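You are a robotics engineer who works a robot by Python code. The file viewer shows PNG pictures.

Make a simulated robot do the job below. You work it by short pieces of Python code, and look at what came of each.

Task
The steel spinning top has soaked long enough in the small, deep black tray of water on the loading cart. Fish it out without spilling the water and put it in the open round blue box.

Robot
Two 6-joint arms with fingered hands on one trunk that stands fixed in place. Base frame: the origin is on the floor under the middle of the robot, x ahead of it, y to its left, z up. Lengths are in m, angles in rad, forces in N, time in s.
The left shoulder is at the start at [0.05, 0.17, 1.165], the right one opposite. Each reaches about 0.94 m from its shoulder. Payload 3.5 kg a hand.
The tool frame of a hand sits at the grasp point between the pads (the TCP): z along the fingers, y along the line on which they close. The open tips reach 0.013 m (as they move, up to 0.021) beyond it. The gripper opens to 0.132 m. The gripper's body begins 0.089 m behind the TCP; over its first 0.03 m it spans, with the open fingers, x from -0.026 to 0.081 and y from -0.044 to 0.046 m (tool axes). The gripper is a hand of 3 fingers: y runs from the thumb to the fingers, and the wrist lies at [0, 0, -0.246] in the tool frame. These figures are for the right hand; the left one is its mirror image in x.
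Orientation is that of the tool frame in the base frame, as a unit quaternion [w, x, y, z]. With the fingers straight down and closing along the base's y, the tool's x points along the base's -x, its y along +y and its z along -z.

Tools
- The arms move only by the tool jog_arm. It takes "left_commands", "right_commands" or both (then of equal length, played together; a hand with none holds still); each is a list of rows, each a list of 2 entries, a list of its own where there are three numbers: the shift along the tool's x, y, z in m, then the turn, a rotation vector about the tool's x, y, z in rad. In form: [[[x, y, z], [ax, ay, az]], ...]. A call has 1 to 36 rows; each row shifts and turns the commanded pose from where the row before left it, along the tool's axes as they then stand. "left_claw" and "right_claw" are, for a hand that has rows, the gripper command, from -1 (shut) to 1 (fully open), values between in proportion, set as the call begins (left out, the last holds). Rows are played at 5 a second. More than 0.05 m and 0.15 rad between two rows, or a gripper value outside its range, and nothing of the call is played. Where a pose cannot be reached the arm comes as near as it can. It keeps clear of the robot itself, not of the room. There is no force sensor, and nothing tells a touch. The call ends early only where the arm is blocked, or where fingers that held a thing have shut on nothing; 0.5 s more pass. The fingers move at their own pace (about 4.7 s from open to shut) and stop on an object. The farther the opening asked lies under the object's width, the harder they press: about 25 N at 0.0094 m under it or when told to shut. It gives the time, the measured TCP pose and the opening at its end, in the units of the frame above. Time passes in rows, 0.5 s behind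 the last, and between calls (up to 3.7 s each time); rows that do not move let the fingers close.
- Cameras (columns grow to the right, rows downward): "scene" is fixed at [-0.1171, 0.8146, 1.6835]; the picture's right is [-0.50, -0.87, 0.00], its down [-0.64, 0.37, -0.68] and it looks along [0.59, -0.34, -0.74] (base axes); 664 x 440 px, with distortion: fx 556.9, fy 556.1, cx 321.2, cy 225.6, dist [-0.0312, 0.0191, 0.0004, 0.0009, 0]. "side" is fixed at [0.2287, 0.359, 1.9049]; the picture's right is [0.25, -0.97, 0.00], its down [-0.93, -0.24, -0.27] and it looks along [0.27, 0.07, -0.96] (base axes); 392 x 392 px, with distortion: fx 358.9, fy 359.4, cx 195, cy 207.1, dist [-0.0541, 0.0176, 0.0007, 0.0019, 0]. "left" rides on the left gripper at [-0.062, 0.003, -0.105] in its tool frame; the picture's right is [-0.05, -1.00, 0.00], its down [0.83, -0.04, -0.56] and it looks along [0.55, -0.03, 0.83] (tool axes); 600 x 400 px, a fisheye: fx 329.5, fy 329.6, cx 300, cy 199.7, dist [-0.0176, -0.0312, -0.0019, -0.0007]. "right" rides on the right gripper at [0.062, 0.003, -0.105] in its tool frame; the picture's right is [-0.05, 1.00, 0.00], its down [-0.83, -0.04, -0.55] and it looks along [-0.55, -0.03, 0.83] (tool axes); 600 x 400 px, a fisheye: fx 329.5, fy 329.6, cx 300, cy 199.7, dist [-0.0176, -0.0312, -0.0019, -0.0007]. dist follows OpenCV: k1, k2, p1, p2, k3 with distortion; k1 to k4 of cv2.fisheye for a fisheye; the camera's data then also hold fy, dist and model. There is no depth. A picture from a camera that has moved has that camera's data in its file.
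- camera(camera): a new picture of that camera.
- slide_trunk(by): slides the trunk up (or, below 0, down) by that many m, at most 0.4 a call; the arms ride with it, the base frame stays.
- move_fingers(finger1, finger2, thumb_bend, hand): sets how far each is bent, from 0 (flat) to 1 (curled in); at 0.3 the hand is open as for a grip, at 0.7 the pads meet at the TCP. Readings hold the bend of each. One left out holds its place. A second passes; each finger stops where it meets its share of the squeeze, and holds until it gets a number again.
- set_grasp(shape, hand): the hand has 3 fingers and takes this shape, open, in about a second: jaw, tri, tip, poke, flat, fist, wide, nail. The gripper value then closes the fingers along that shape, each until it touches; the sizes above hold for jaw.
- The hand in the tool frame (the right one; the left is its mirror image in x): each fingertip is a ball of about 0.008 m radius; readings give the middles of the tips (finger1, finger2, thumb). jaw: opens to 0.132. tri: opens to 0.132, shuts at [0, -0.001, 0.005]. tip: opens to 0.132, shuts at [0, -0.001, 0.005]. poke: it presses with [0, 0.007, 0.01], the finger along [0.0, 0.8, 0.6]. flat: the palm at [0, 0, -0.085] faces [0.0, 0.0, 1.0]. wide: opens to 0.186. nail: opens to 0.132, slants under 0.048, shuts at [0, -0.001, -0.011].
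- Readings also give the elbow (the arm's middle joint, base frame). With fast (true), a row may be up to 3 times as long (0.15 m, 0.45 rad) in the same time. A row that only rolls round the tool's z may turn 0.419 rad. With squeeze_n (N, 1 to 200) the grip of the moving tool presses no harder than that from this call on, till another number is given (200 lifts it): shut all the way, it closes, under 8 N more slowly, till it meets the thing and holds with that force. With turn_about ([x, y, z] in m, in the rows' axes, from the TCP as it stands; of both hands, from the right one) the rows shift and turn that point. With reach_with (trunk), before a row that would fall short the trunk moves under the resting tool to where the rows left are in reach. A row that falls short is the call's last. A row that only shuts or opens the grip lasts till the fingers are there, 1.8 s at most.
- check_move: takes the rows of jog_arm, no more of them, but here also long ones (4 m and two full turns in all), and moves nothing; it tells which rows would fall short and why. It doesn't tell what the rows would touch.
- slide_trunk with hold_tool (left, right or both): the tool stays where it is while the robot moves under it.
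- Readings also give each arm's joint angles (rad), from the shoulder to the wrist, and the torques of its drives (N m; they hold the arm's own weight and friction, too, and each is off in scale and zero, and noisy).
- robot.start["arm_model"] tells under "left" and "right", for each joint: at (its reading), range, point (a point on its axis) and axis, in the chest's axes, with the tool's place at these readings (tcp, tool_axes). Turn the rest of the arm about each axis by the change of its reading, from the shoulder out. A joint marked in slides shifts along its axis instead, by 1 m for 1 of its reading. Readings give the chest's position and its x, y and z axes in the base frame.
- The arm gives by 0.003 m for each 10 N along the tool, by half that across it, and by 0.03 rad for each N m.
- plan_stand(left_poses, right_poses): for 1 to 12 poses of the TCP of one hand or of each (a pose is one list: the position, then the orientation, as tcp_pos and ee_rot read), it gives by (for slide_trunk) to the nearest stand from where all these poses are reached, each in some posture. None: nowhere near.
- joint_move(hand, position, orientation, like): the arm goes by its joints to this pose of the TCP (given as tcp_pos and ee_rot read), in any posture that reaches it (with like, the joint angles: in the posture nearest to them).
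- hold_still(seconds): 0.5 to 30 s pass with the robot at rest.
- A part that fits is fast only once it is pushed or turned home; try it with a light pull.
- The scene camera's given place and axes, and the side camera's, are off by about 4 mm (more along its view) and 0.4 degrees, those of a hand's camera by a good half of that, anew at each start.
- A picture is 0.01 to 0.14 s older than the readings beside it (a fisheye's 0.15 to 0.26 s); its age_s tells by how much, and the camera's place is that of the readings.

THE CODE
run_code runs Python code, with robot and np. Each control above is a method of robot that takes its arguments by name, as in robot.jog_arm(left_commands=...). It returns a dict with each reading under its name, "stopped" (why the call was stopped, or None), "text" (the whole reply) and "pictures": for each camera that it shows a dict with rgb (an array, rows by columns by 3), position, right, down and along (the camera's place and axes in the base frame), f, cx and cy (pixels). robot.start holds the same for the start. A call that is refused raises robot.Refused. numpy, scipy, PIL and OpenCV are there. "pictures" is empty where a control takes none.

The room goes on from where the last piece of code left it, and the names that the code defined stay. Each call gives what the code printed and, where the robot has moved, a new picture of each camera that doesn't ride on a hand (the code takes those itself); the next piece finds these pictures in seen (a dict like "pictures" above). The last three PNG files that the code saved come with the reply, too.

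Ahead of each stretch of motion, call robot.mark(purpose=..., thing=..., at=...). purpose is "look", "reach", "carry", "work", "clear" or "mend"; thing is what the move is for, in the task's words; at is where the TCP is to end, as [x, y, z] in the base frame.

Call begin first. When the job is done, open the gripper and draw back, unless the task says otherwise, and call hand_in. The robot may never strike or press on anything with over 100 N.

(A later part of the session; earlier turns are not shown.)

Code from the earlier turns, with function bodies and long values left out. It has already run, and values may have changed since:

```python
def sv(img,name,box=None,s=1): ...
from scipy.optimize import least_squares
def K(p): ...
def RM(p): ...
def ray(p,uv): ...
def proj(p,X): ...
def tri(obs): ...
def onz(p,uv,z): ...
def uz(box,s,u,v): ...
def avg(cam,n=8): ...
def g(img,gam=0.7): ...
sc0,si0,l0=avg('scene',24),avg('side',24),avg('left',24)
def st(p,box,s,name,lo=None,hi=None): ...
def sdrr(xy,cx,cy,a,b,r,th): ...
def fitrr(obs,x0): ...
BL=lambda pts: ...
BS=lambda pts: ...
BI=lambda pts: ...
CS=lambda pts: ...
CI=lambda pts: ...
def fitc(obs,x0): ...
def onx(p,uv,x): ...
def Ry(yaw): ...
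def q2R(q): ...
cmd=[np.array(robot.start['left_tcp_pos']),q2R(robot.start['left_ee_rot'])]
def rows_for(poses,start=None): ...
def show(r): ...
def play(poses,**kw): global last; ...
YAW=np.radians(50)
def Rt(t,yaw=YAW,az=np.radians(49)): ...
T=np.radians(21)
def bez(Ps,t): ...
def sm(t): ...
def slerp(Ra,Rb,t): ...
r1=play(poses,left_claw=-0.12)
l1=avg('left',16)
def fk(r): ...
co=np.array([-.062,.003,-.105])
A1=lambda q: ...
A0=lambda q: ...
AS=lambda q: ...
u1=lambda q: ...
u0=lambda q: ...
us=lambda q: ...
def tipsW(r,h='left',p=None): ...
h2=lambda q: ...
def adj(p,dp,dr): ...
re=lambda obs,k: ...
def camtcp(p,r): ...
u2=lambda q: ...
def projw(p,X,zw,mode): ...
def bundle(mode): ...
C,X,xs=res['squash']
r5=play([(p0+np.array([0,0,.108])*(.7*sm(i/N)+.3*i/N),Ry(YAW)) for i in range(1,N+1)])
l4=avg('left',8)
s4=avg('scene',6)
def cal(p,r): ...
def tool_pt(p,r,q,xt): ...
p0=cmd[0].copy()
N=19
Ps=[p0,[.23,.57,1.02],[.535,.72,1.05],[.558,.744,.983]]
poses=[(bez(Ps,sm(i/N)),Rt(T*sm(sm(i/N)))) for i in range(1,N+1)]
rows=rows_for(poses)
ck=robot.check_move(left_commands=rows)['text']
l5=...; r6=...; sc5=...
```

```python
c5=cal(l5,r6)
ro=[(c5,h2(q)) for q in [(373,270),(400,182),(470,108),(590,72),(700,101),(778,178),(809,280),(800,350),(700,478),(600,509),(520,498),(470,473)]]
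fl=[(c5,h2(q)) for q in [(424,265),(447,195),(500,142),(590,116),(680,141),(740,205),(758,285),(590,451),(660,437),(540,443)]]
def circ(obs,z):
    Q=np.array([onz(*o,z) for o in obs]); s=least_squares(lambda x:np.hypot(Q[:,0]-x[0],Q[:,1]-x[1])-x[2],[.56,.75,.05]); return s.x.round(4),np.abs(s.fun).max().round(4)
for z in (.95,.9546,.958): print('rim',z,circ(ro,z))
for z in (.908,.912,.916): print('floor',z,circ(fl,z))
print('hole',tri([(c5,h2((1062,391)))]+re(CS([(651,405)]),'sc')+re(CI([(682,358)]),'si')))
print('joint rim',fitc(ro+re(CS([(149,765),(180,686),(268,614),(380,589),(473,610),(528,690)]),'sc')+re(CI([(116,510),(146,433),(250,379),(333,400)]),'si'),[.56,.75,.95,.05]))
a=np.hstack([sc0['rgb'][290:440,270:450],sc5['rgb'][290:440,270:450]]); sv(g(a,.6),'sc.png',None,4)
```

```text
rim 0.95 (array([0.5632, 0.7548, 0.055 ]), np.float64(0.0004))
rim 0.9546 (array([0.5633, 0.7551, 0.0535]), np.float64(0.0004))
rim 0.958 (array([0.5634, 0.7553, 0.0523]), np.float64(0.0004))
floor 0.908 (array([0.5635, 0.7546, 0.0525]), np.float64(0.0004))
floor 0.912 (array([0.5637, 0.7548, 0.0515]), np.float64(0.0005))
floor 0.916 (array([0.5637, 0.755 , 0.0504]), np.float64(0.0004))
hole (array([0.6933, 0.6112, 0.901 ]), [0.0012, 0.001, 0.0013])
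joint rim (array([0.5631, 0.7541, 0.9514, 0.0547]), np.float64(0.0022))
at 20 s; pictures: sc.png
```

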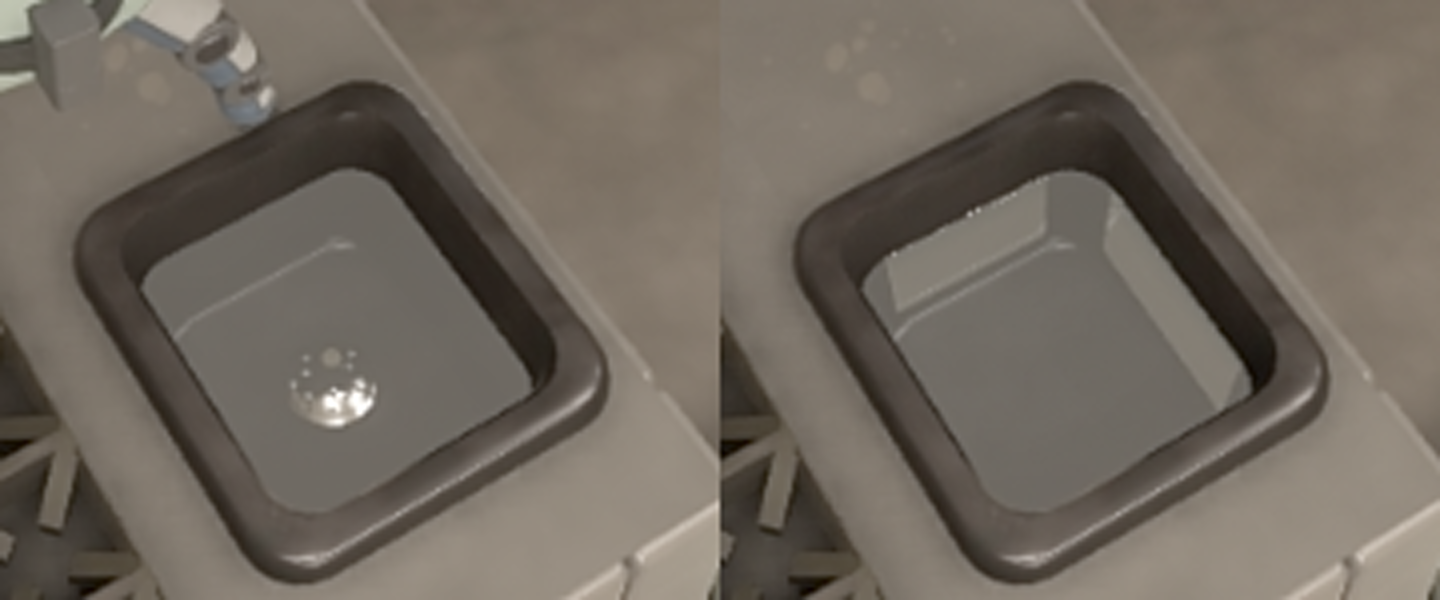

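```python
T2=np.radians(22.2)
p0=cmd[0].copy(); d=np.array([.0146,.0158,-.0535]); N=7
poses=[(p0+d*sm(i/N),Rt(T+(T2-T)*sm(i/N))) for i in range(1,N+1)]
ck=robot.check_move(left_commands=rows_for(poses))['text']; print(ck)
if 'every row is in reach' in ck:
    robot.mark(purpose='carry',thing='steel spinning top',at=(p0+d).round(3).tolist())
    r7=play(poses)
    l6=avg('left',8); sc6=avg('scene',8); print(camtcp(l6,r7),fk(r7)[0])
    sv(g(l6['rgb'],.7),'l.png',None,2)
    sv(g(sc6['rgb'],.7),'sc.png',(100,130,280,310),6)
```

```text
every row is in reach
left fingertips at the last pose, as now bent (base frame): [[0.56, 0.785, 0.93], [0.548, 0.766, 0.921], [0.59, 0.745, 0.926]]
stopped None
time 21.6
left_tcp_pos [0.5715, 0.758, 0.9322]
left_ee_rot [0.172, -0.416, 0.889, 0.079]
left_finger_gap 0.0297
left_bend [0.6, 0.62, 0.61]
left_fingertips [[-0.0121, 0.0248, 0.0053], [0.0121, 0.0218, 0.0051], [0.0001, -0.0233, 0.0048]]
left_joint angles [0.843, 1.567, 0.0, 0.274, -0.009, -1.183, 1.604]
left_joint torques [-0.73, 13.26, 0.13, 0.46, 0.09, 0.24, -0.02]
chest position [0.0003, 0.0011, 1.166]
[0.57017911 0.75826631 0.93398307] [0.5721 0.7586 0.936 ]
at 22 s; pictures: scene, side, l.png, sc.png
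```

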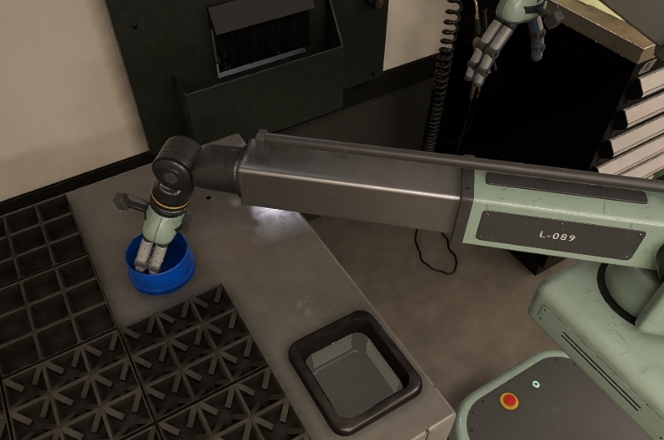

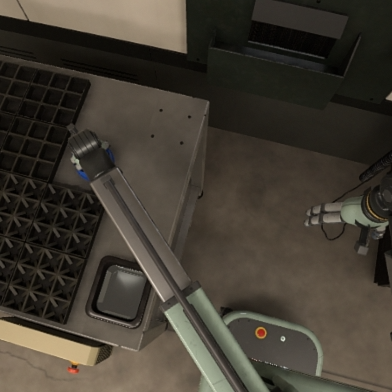

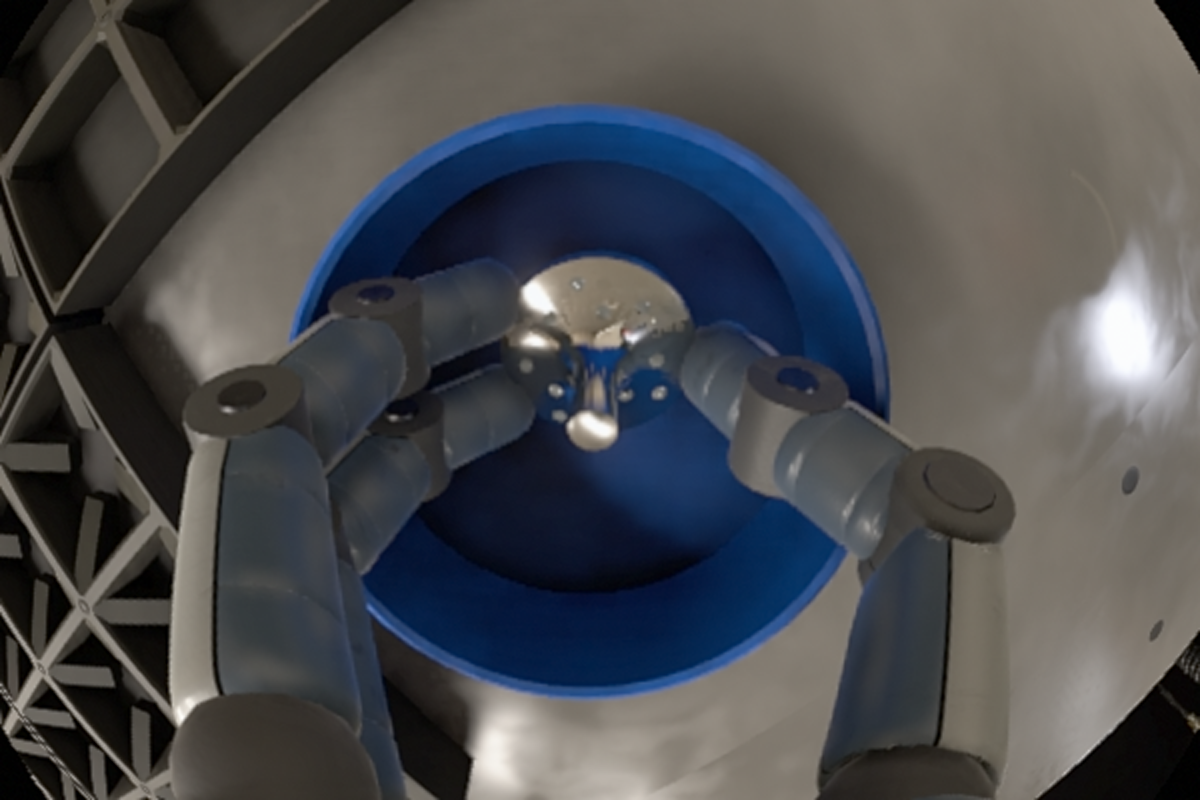

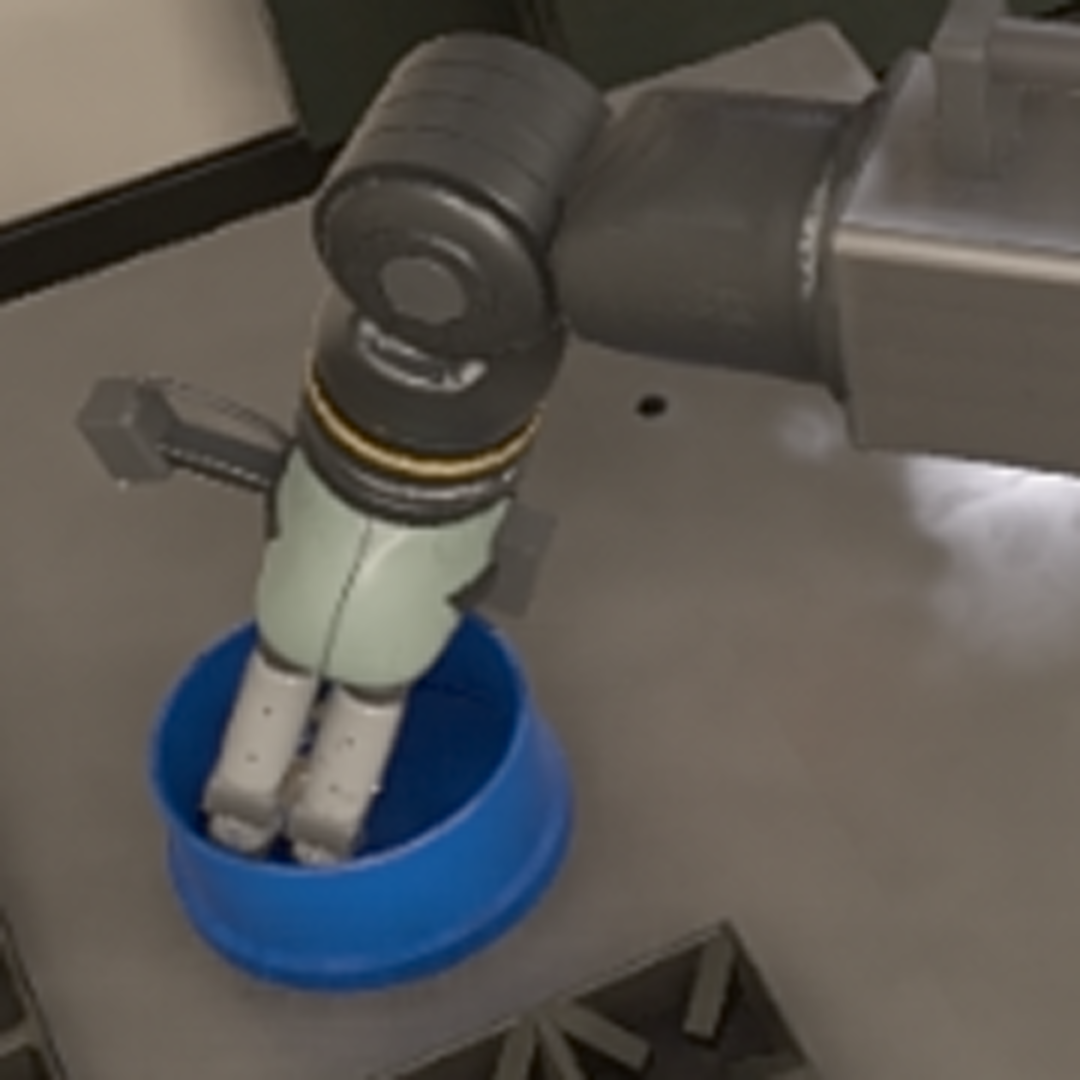

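```python
c6=cal(l6,r7)
ro6=[(c6,h2(q)) for q in [(291,335),(330,243),(420,154),(590,103),(720,134),(830,225),(880,330),(890,400),(835,570),(740,655),(590,698),(470,675),(375,618)]]
fl6=[(c6,h2(q)) for q in [(395,272),(450,205),(520,170),(590,160),(680,180),(760,240),(802,330),(765,505),(690,568),(590,592),(490,570),(425,520)]]
print('hole',tri([(c5,h2((1062,391))),(c6,h2((1130,480)))]+re(CS([(651,405)]),'sc')),onz(c5,h2((1062,391)),.902),onz(c6,h2((1130,480)),.902))
for z in (.95,.9546,.958): print('rim',z,circ(ro,z),circ(ro6,z))
for z in (.908,.912,.916): print('floor',z,circ(fl,z),circ(fl6,z))
tc=camtcp(l6,r7); R=q2R(r7['left_ee_rot']); cc=circ(ro6,.954)[0]
for n,a,b in [('thumb',[0,-.0313,-.0177],[0,-.049,-.0453]),('f1',[-.012,.0379,-.0158],[-.012,.0466,-.0472]),('f2',[.012,.036,-.0158],[.012,.0455,-.0472])]:
    a=tc+R@a;b=tc+R@b; q=a+(b-a)*(.954-a[2])/(b[2]-a[2]); print(n,a.round(4),np.hypot(*(a[:2]-cc[:2])).round(4),np.hypot(*(q[:2]-cc[:2])).round(4))
print(tipsW(r7,p=tc).round(4))
```

```text
hole (array([0.6951, 0.61  , 0.8993]), [0.0007, 0.0008, 0.0005]) [0.6938 0.6126 0.902 ] [0.6922 0.6128 0.902 ]
rim 0.95 (array([0.5632, 0.7548, 0.055 ]), np.float64(0.0004)) (array([0.562 , 0.7541, 0.0555]), np.float64(0.0006))
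rim 0.9546 (array([0.5633, 0.7551, 0.0535]), np.float64(0.0004)) (array([0.5628, 0.755 , 0.0531]), np.float64(0.0006))
rim 0.958 (array([0.5634, 0.7553, 0.0523]), np.float64(0.0004)) (array([0.5633, 0.7557, 0.0514]), np.float64(0.0005))
floor 0.908 (array([0.5635, 0.7546, 0.0525]), np.float64(0.0004)) (array([0.5624, 0.7536, 0.053 ]), np.float64(0.0004))
floor 0.912 (array([0.5637, 0.7548, 0.0515]), np.float64(0.0005)) (array([0.5628, 0.7542, 0.0516]), np.float64(0.0004))
floor 0.916 (array([0.5637, 0.755 , 0.0504]), np.float64(0.0004)) (array([0.5633, 0.7548, 0.0502]), np.float64(0.0003))
thumb [0.5899 0.7332 0.9505] 0.0348 0.0372
f1 [0.5444 0.7866 0.953 ] 0.0366 0.0368
f2 [0.5316 0.7683 0.9441] 0.0338 0.0382
[[0.5596 0.7843 0.9335]
 [0.5475 0.7651 0.9247]
 [0.5892 0.7446 0.9296]]
at 22 s; pictures: none, as the robot has not moved
```

```python
robot.mark(purpose='clear',thing='steel spinning top',at=[.56,.746,.985])
r8=play([(cmd[0],cmd[1])]*2,left_claw=-0.42)
l7=avg('left',4); sv(g(l7['rgb'],.7),'l.png',None,2)
sv(g(avg('scene',4)['rgb'],.7),'sc.png',(100,130,280,310),6)
```

```text
stopped None
time 23.7
left_tcp_pos [0.572, 0.759, 0.934]
left_ee_rot [0.174, -0.417, 0.889, 0.077]
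left_finger_gap 0.0354
left_bend [0.58, 0.61, 0.6]
left_fingertips [[-0.0116, 0.0272, 0.005], [0.0117, 0.0225, 0.0045], [0.0004, -0.0242, 0.0034]]
left_joint angles [0.843, 1.567, 0.0, 0.274, -0.005, -1.185, 1.604]
left_joint torques [-0.41, 11.22, 0.09, -0.77, -0.27, -0.34, -0.16]
chest position [0.0003, 0.0009, 1.1659]
at 24 s; pictures: scene, side, l.png, sc.png
```

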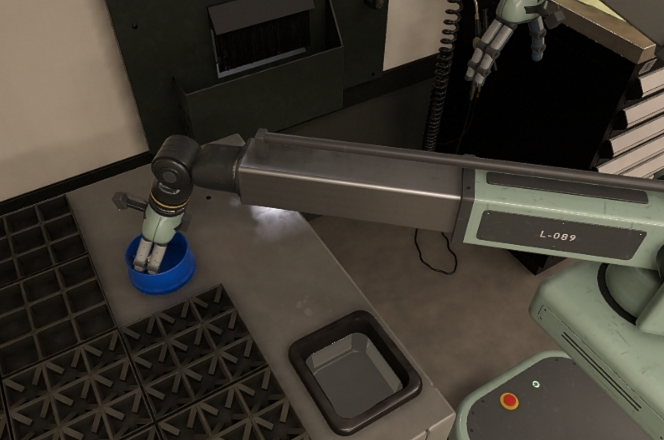

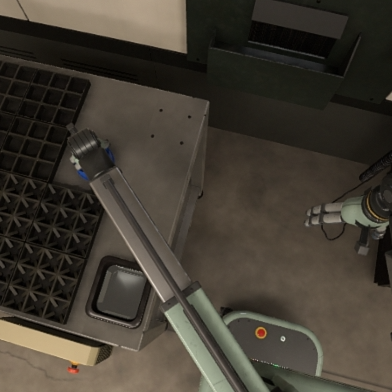

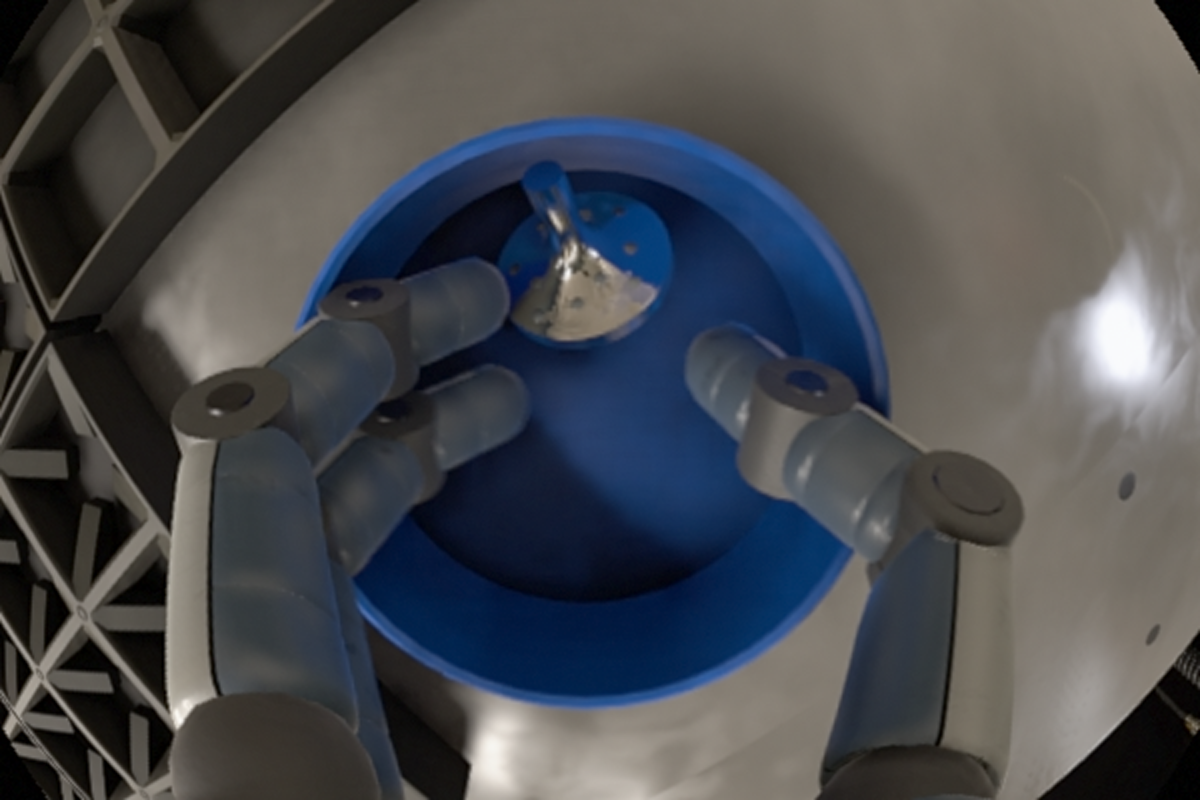

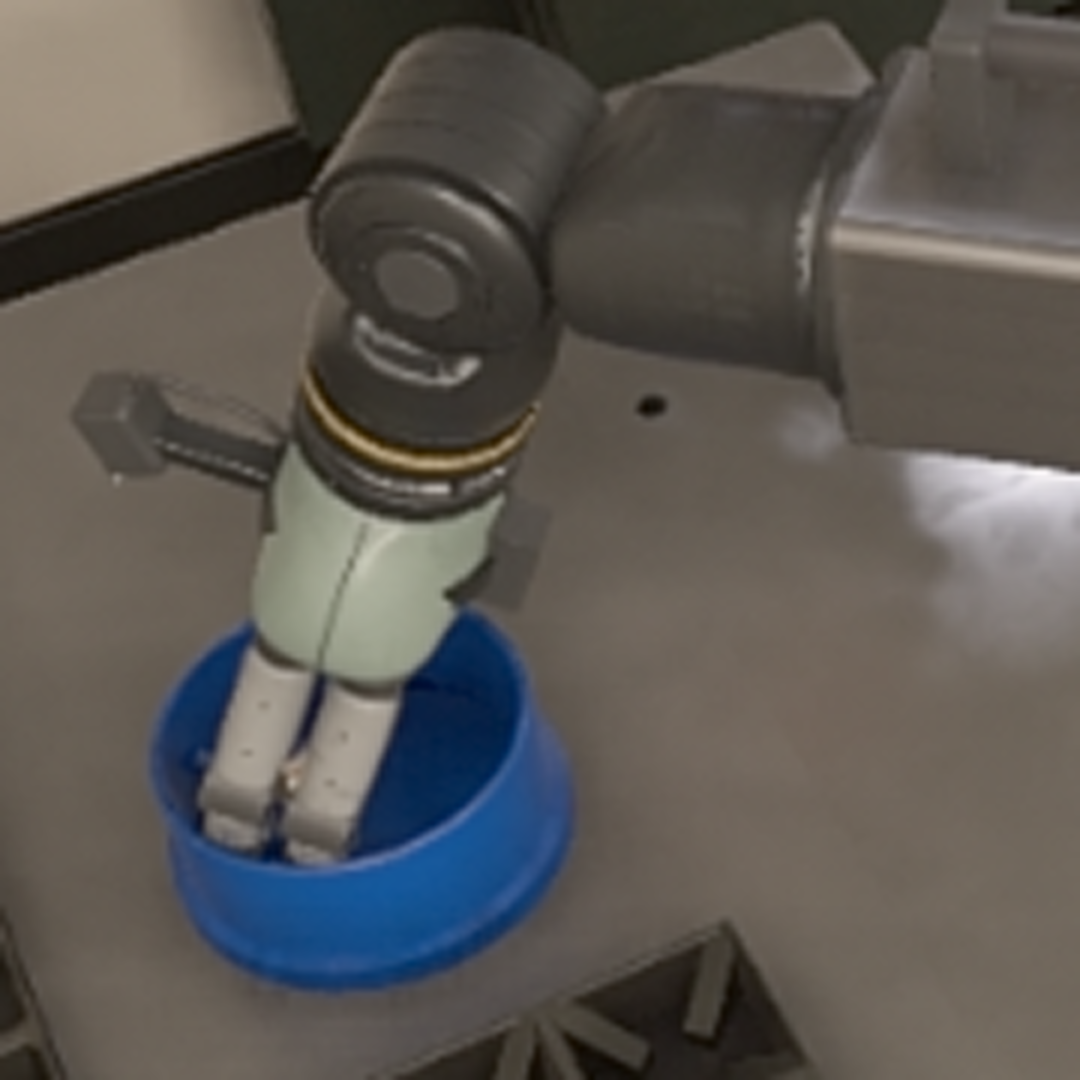

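```python
robot.mark(purpose='clear',thing='open round blue box',at=[.56,.746,.99])
p0=cmd[0].copy(); d=np.array([-.012,-.014,.06]); N=5
r9=play([(p0+d*t,cmd[1]) for t in (.07,.22,.45,.72,1)])
l8=avg('left',4); sv(g(l8['rgb'],.7),'l.png',None,2)
sv(g(avg('scene',4)['rgb'],.7),'sc.png',(100,130,280,310),6)
```

```text
stopped None
time 25.8
left_tcp_pos [0.559, 0.7453, 0.9918]
left_ee_rot [0.173, -0.416, 0.889, 0.079]
left_finger_gap 0.0369
left_bend [0.59, 0.59, 0.58]
left_fingertips [[-0.0117, 0.0258, 0.0054], [0.012, 0.0261, 0.0051], [-0.0001, -0.0283, 0.0042]]
left_joint angles [0.843, 1.651, 0.0, 0.257, -0.01, -1.269, 1.602]
left_joint torques [-0.34, 16.44, 0.15, 2.07, 0.0, 0.35, -0.02]
chest position [0.0006, 0.0014, 1.1658]
at 26 s; pictures: scene, side, l.png, sc.png
```

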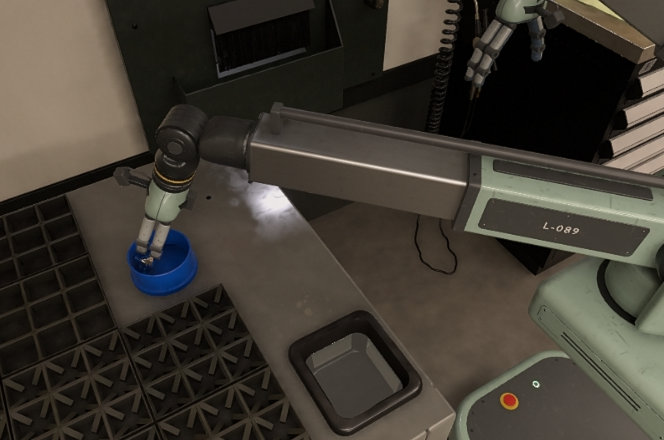

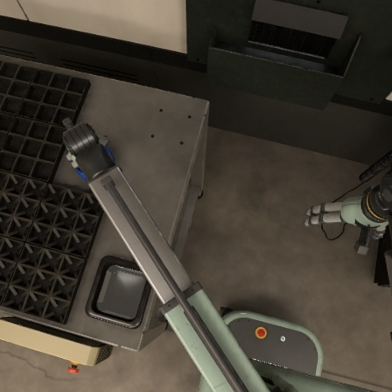

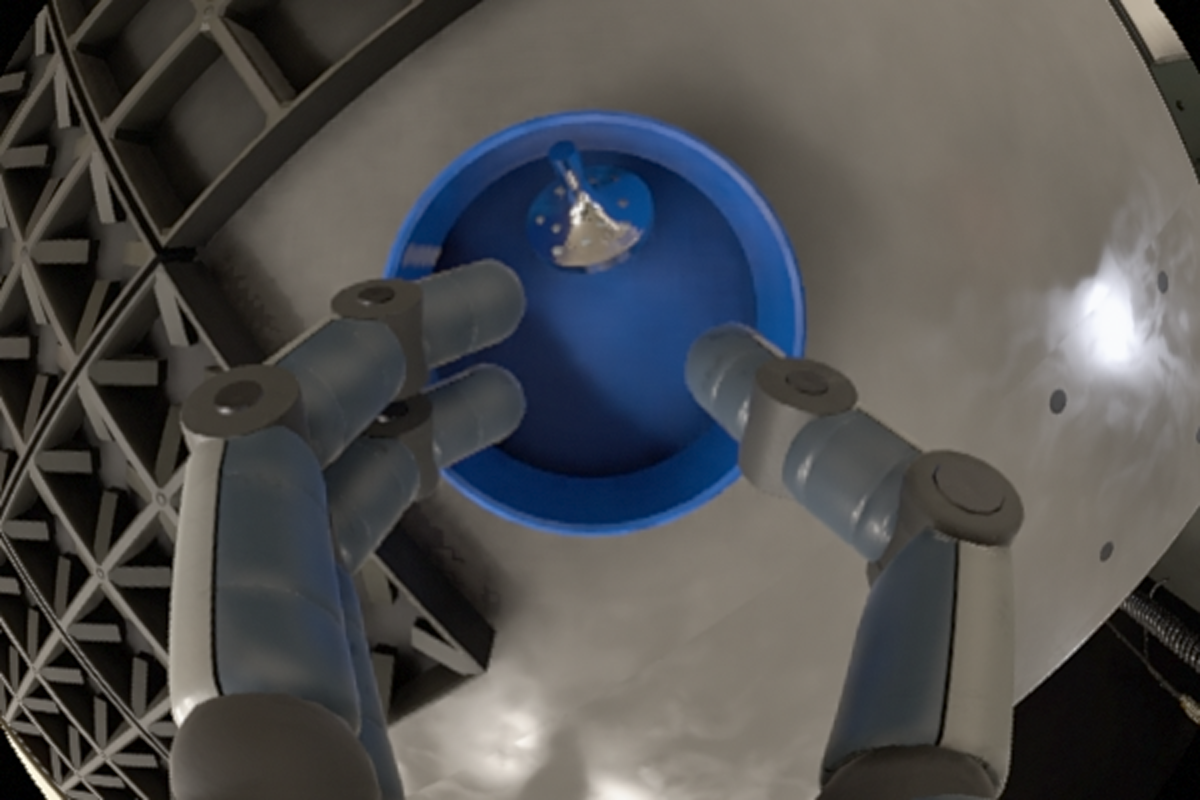

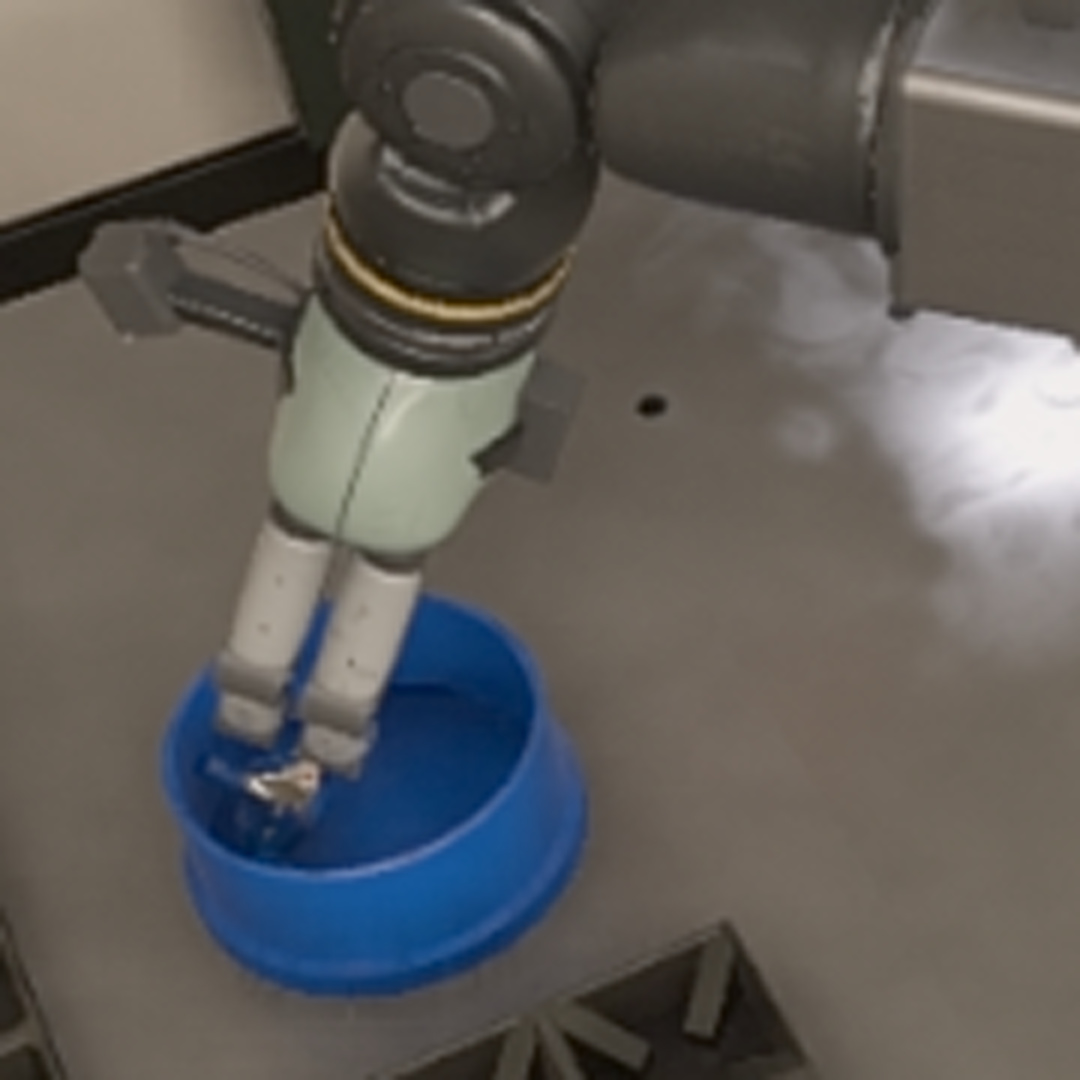

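```python
end=[.44,.61,1.10]
robot.mark(purpose='clear',thing='open round blue box',at=end)
p0=cmd[0].copy(); Rs=cmd[1]; N=15
r10=play([(bez([p0,p0+[-.012,-.014,.07],end],.5*sm(i/N)+.5*np.sin(np.pi/2*i/N)),slerp(Rs,Rt(np.radians(10)),sm(i/N))) for i in range(1,N+1)],left_claw=1)
scE,siE=avg('scene',8),avg('side',8)
sv(g(np.hstack([sc0['rgb'][210:310,110:215],scE['rgb'][210:310,110:215]]),.7),'sc.png',None,6)
sv(g(np.hstack([sc0['rgb'][270:440,250:450],scE['rgb'][270:440,250:450]]),.6),'tr.png',None,3)
sv(g(np.hstack([si0['rgb'][120:200,55:135],siE['rgb'][120:200,55:135]]),.7),'si.png',None,7)
```

```text
stopped None
time 29.3
left_tcp_pos [0.441, 0.6098, 1.1007]
left_ee_rot [0.079, -0.422, 0.903, 0.037]
left_finger_gap 0.1313
left_bend [0.3, 0.3, 0.3]
left_fingertips [[-0.0116, 0.074, 0.0047], [0.012, 0.0734, 0.0048], [0.0, -0.0744, 0.0045]]
left_joint angles [0.843, 1.888, 0.0, 0.154, -0.007, -1.714, 1.6]
left_joint torques [-0.66, 13.2, 0.12, 8.29, -0.08, 0.11, 0.01]
chest position [0.0005, 0.0012, 1.1658]
at 29 s; pictures: scene, side, sc.png, tr.png, si.png
```

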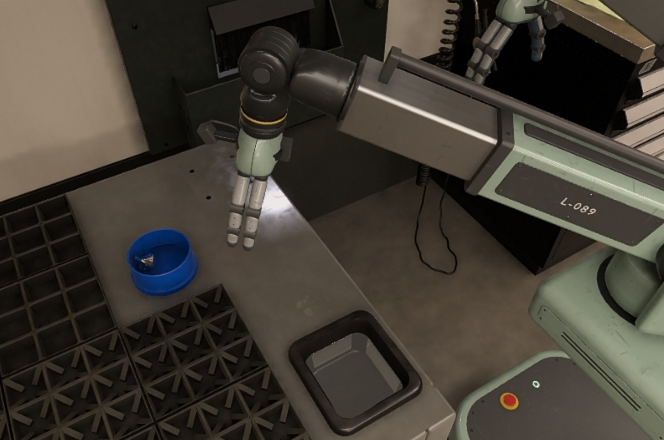

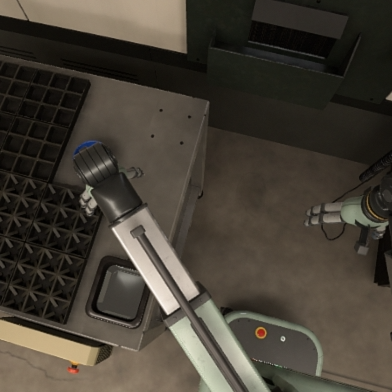

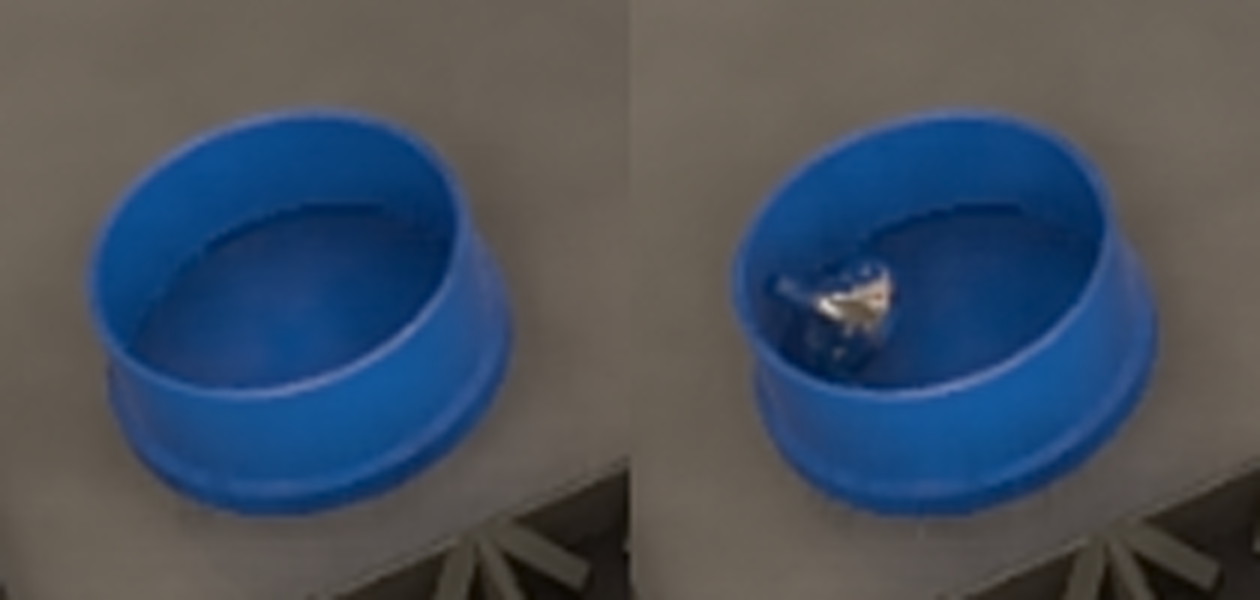

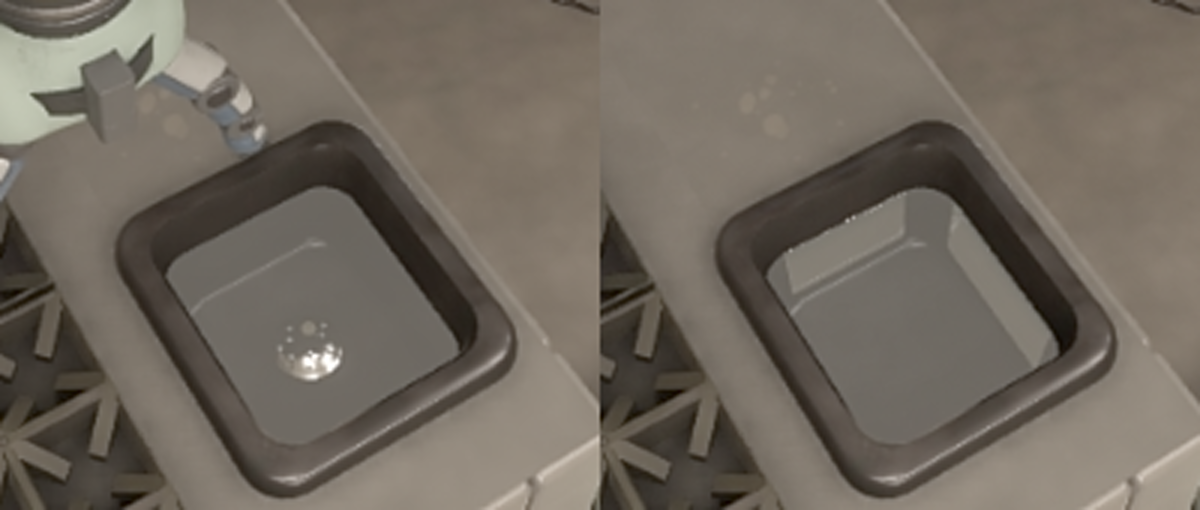

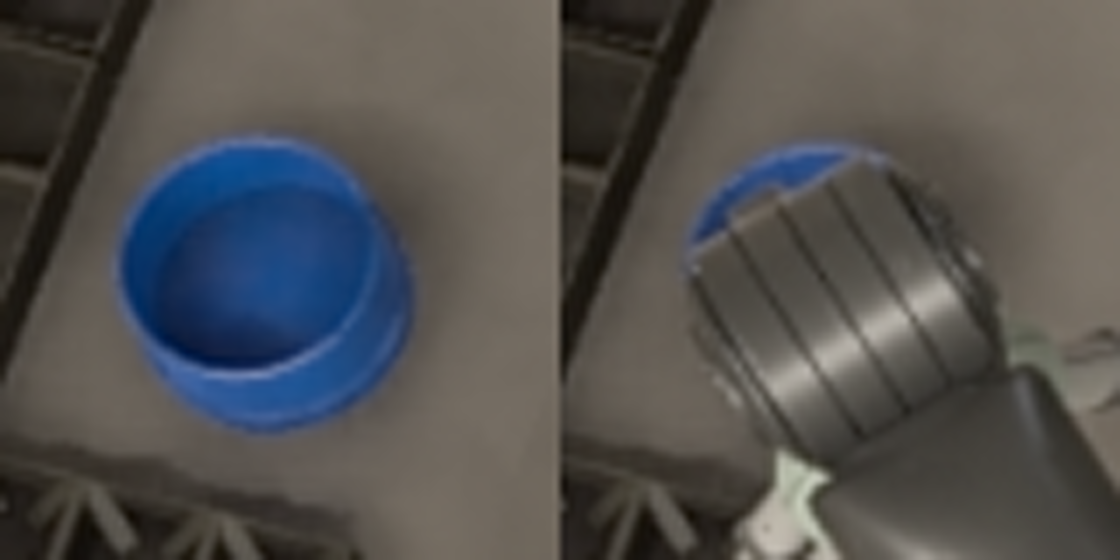

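Request:
hand_in()

```text
Handed in.
```

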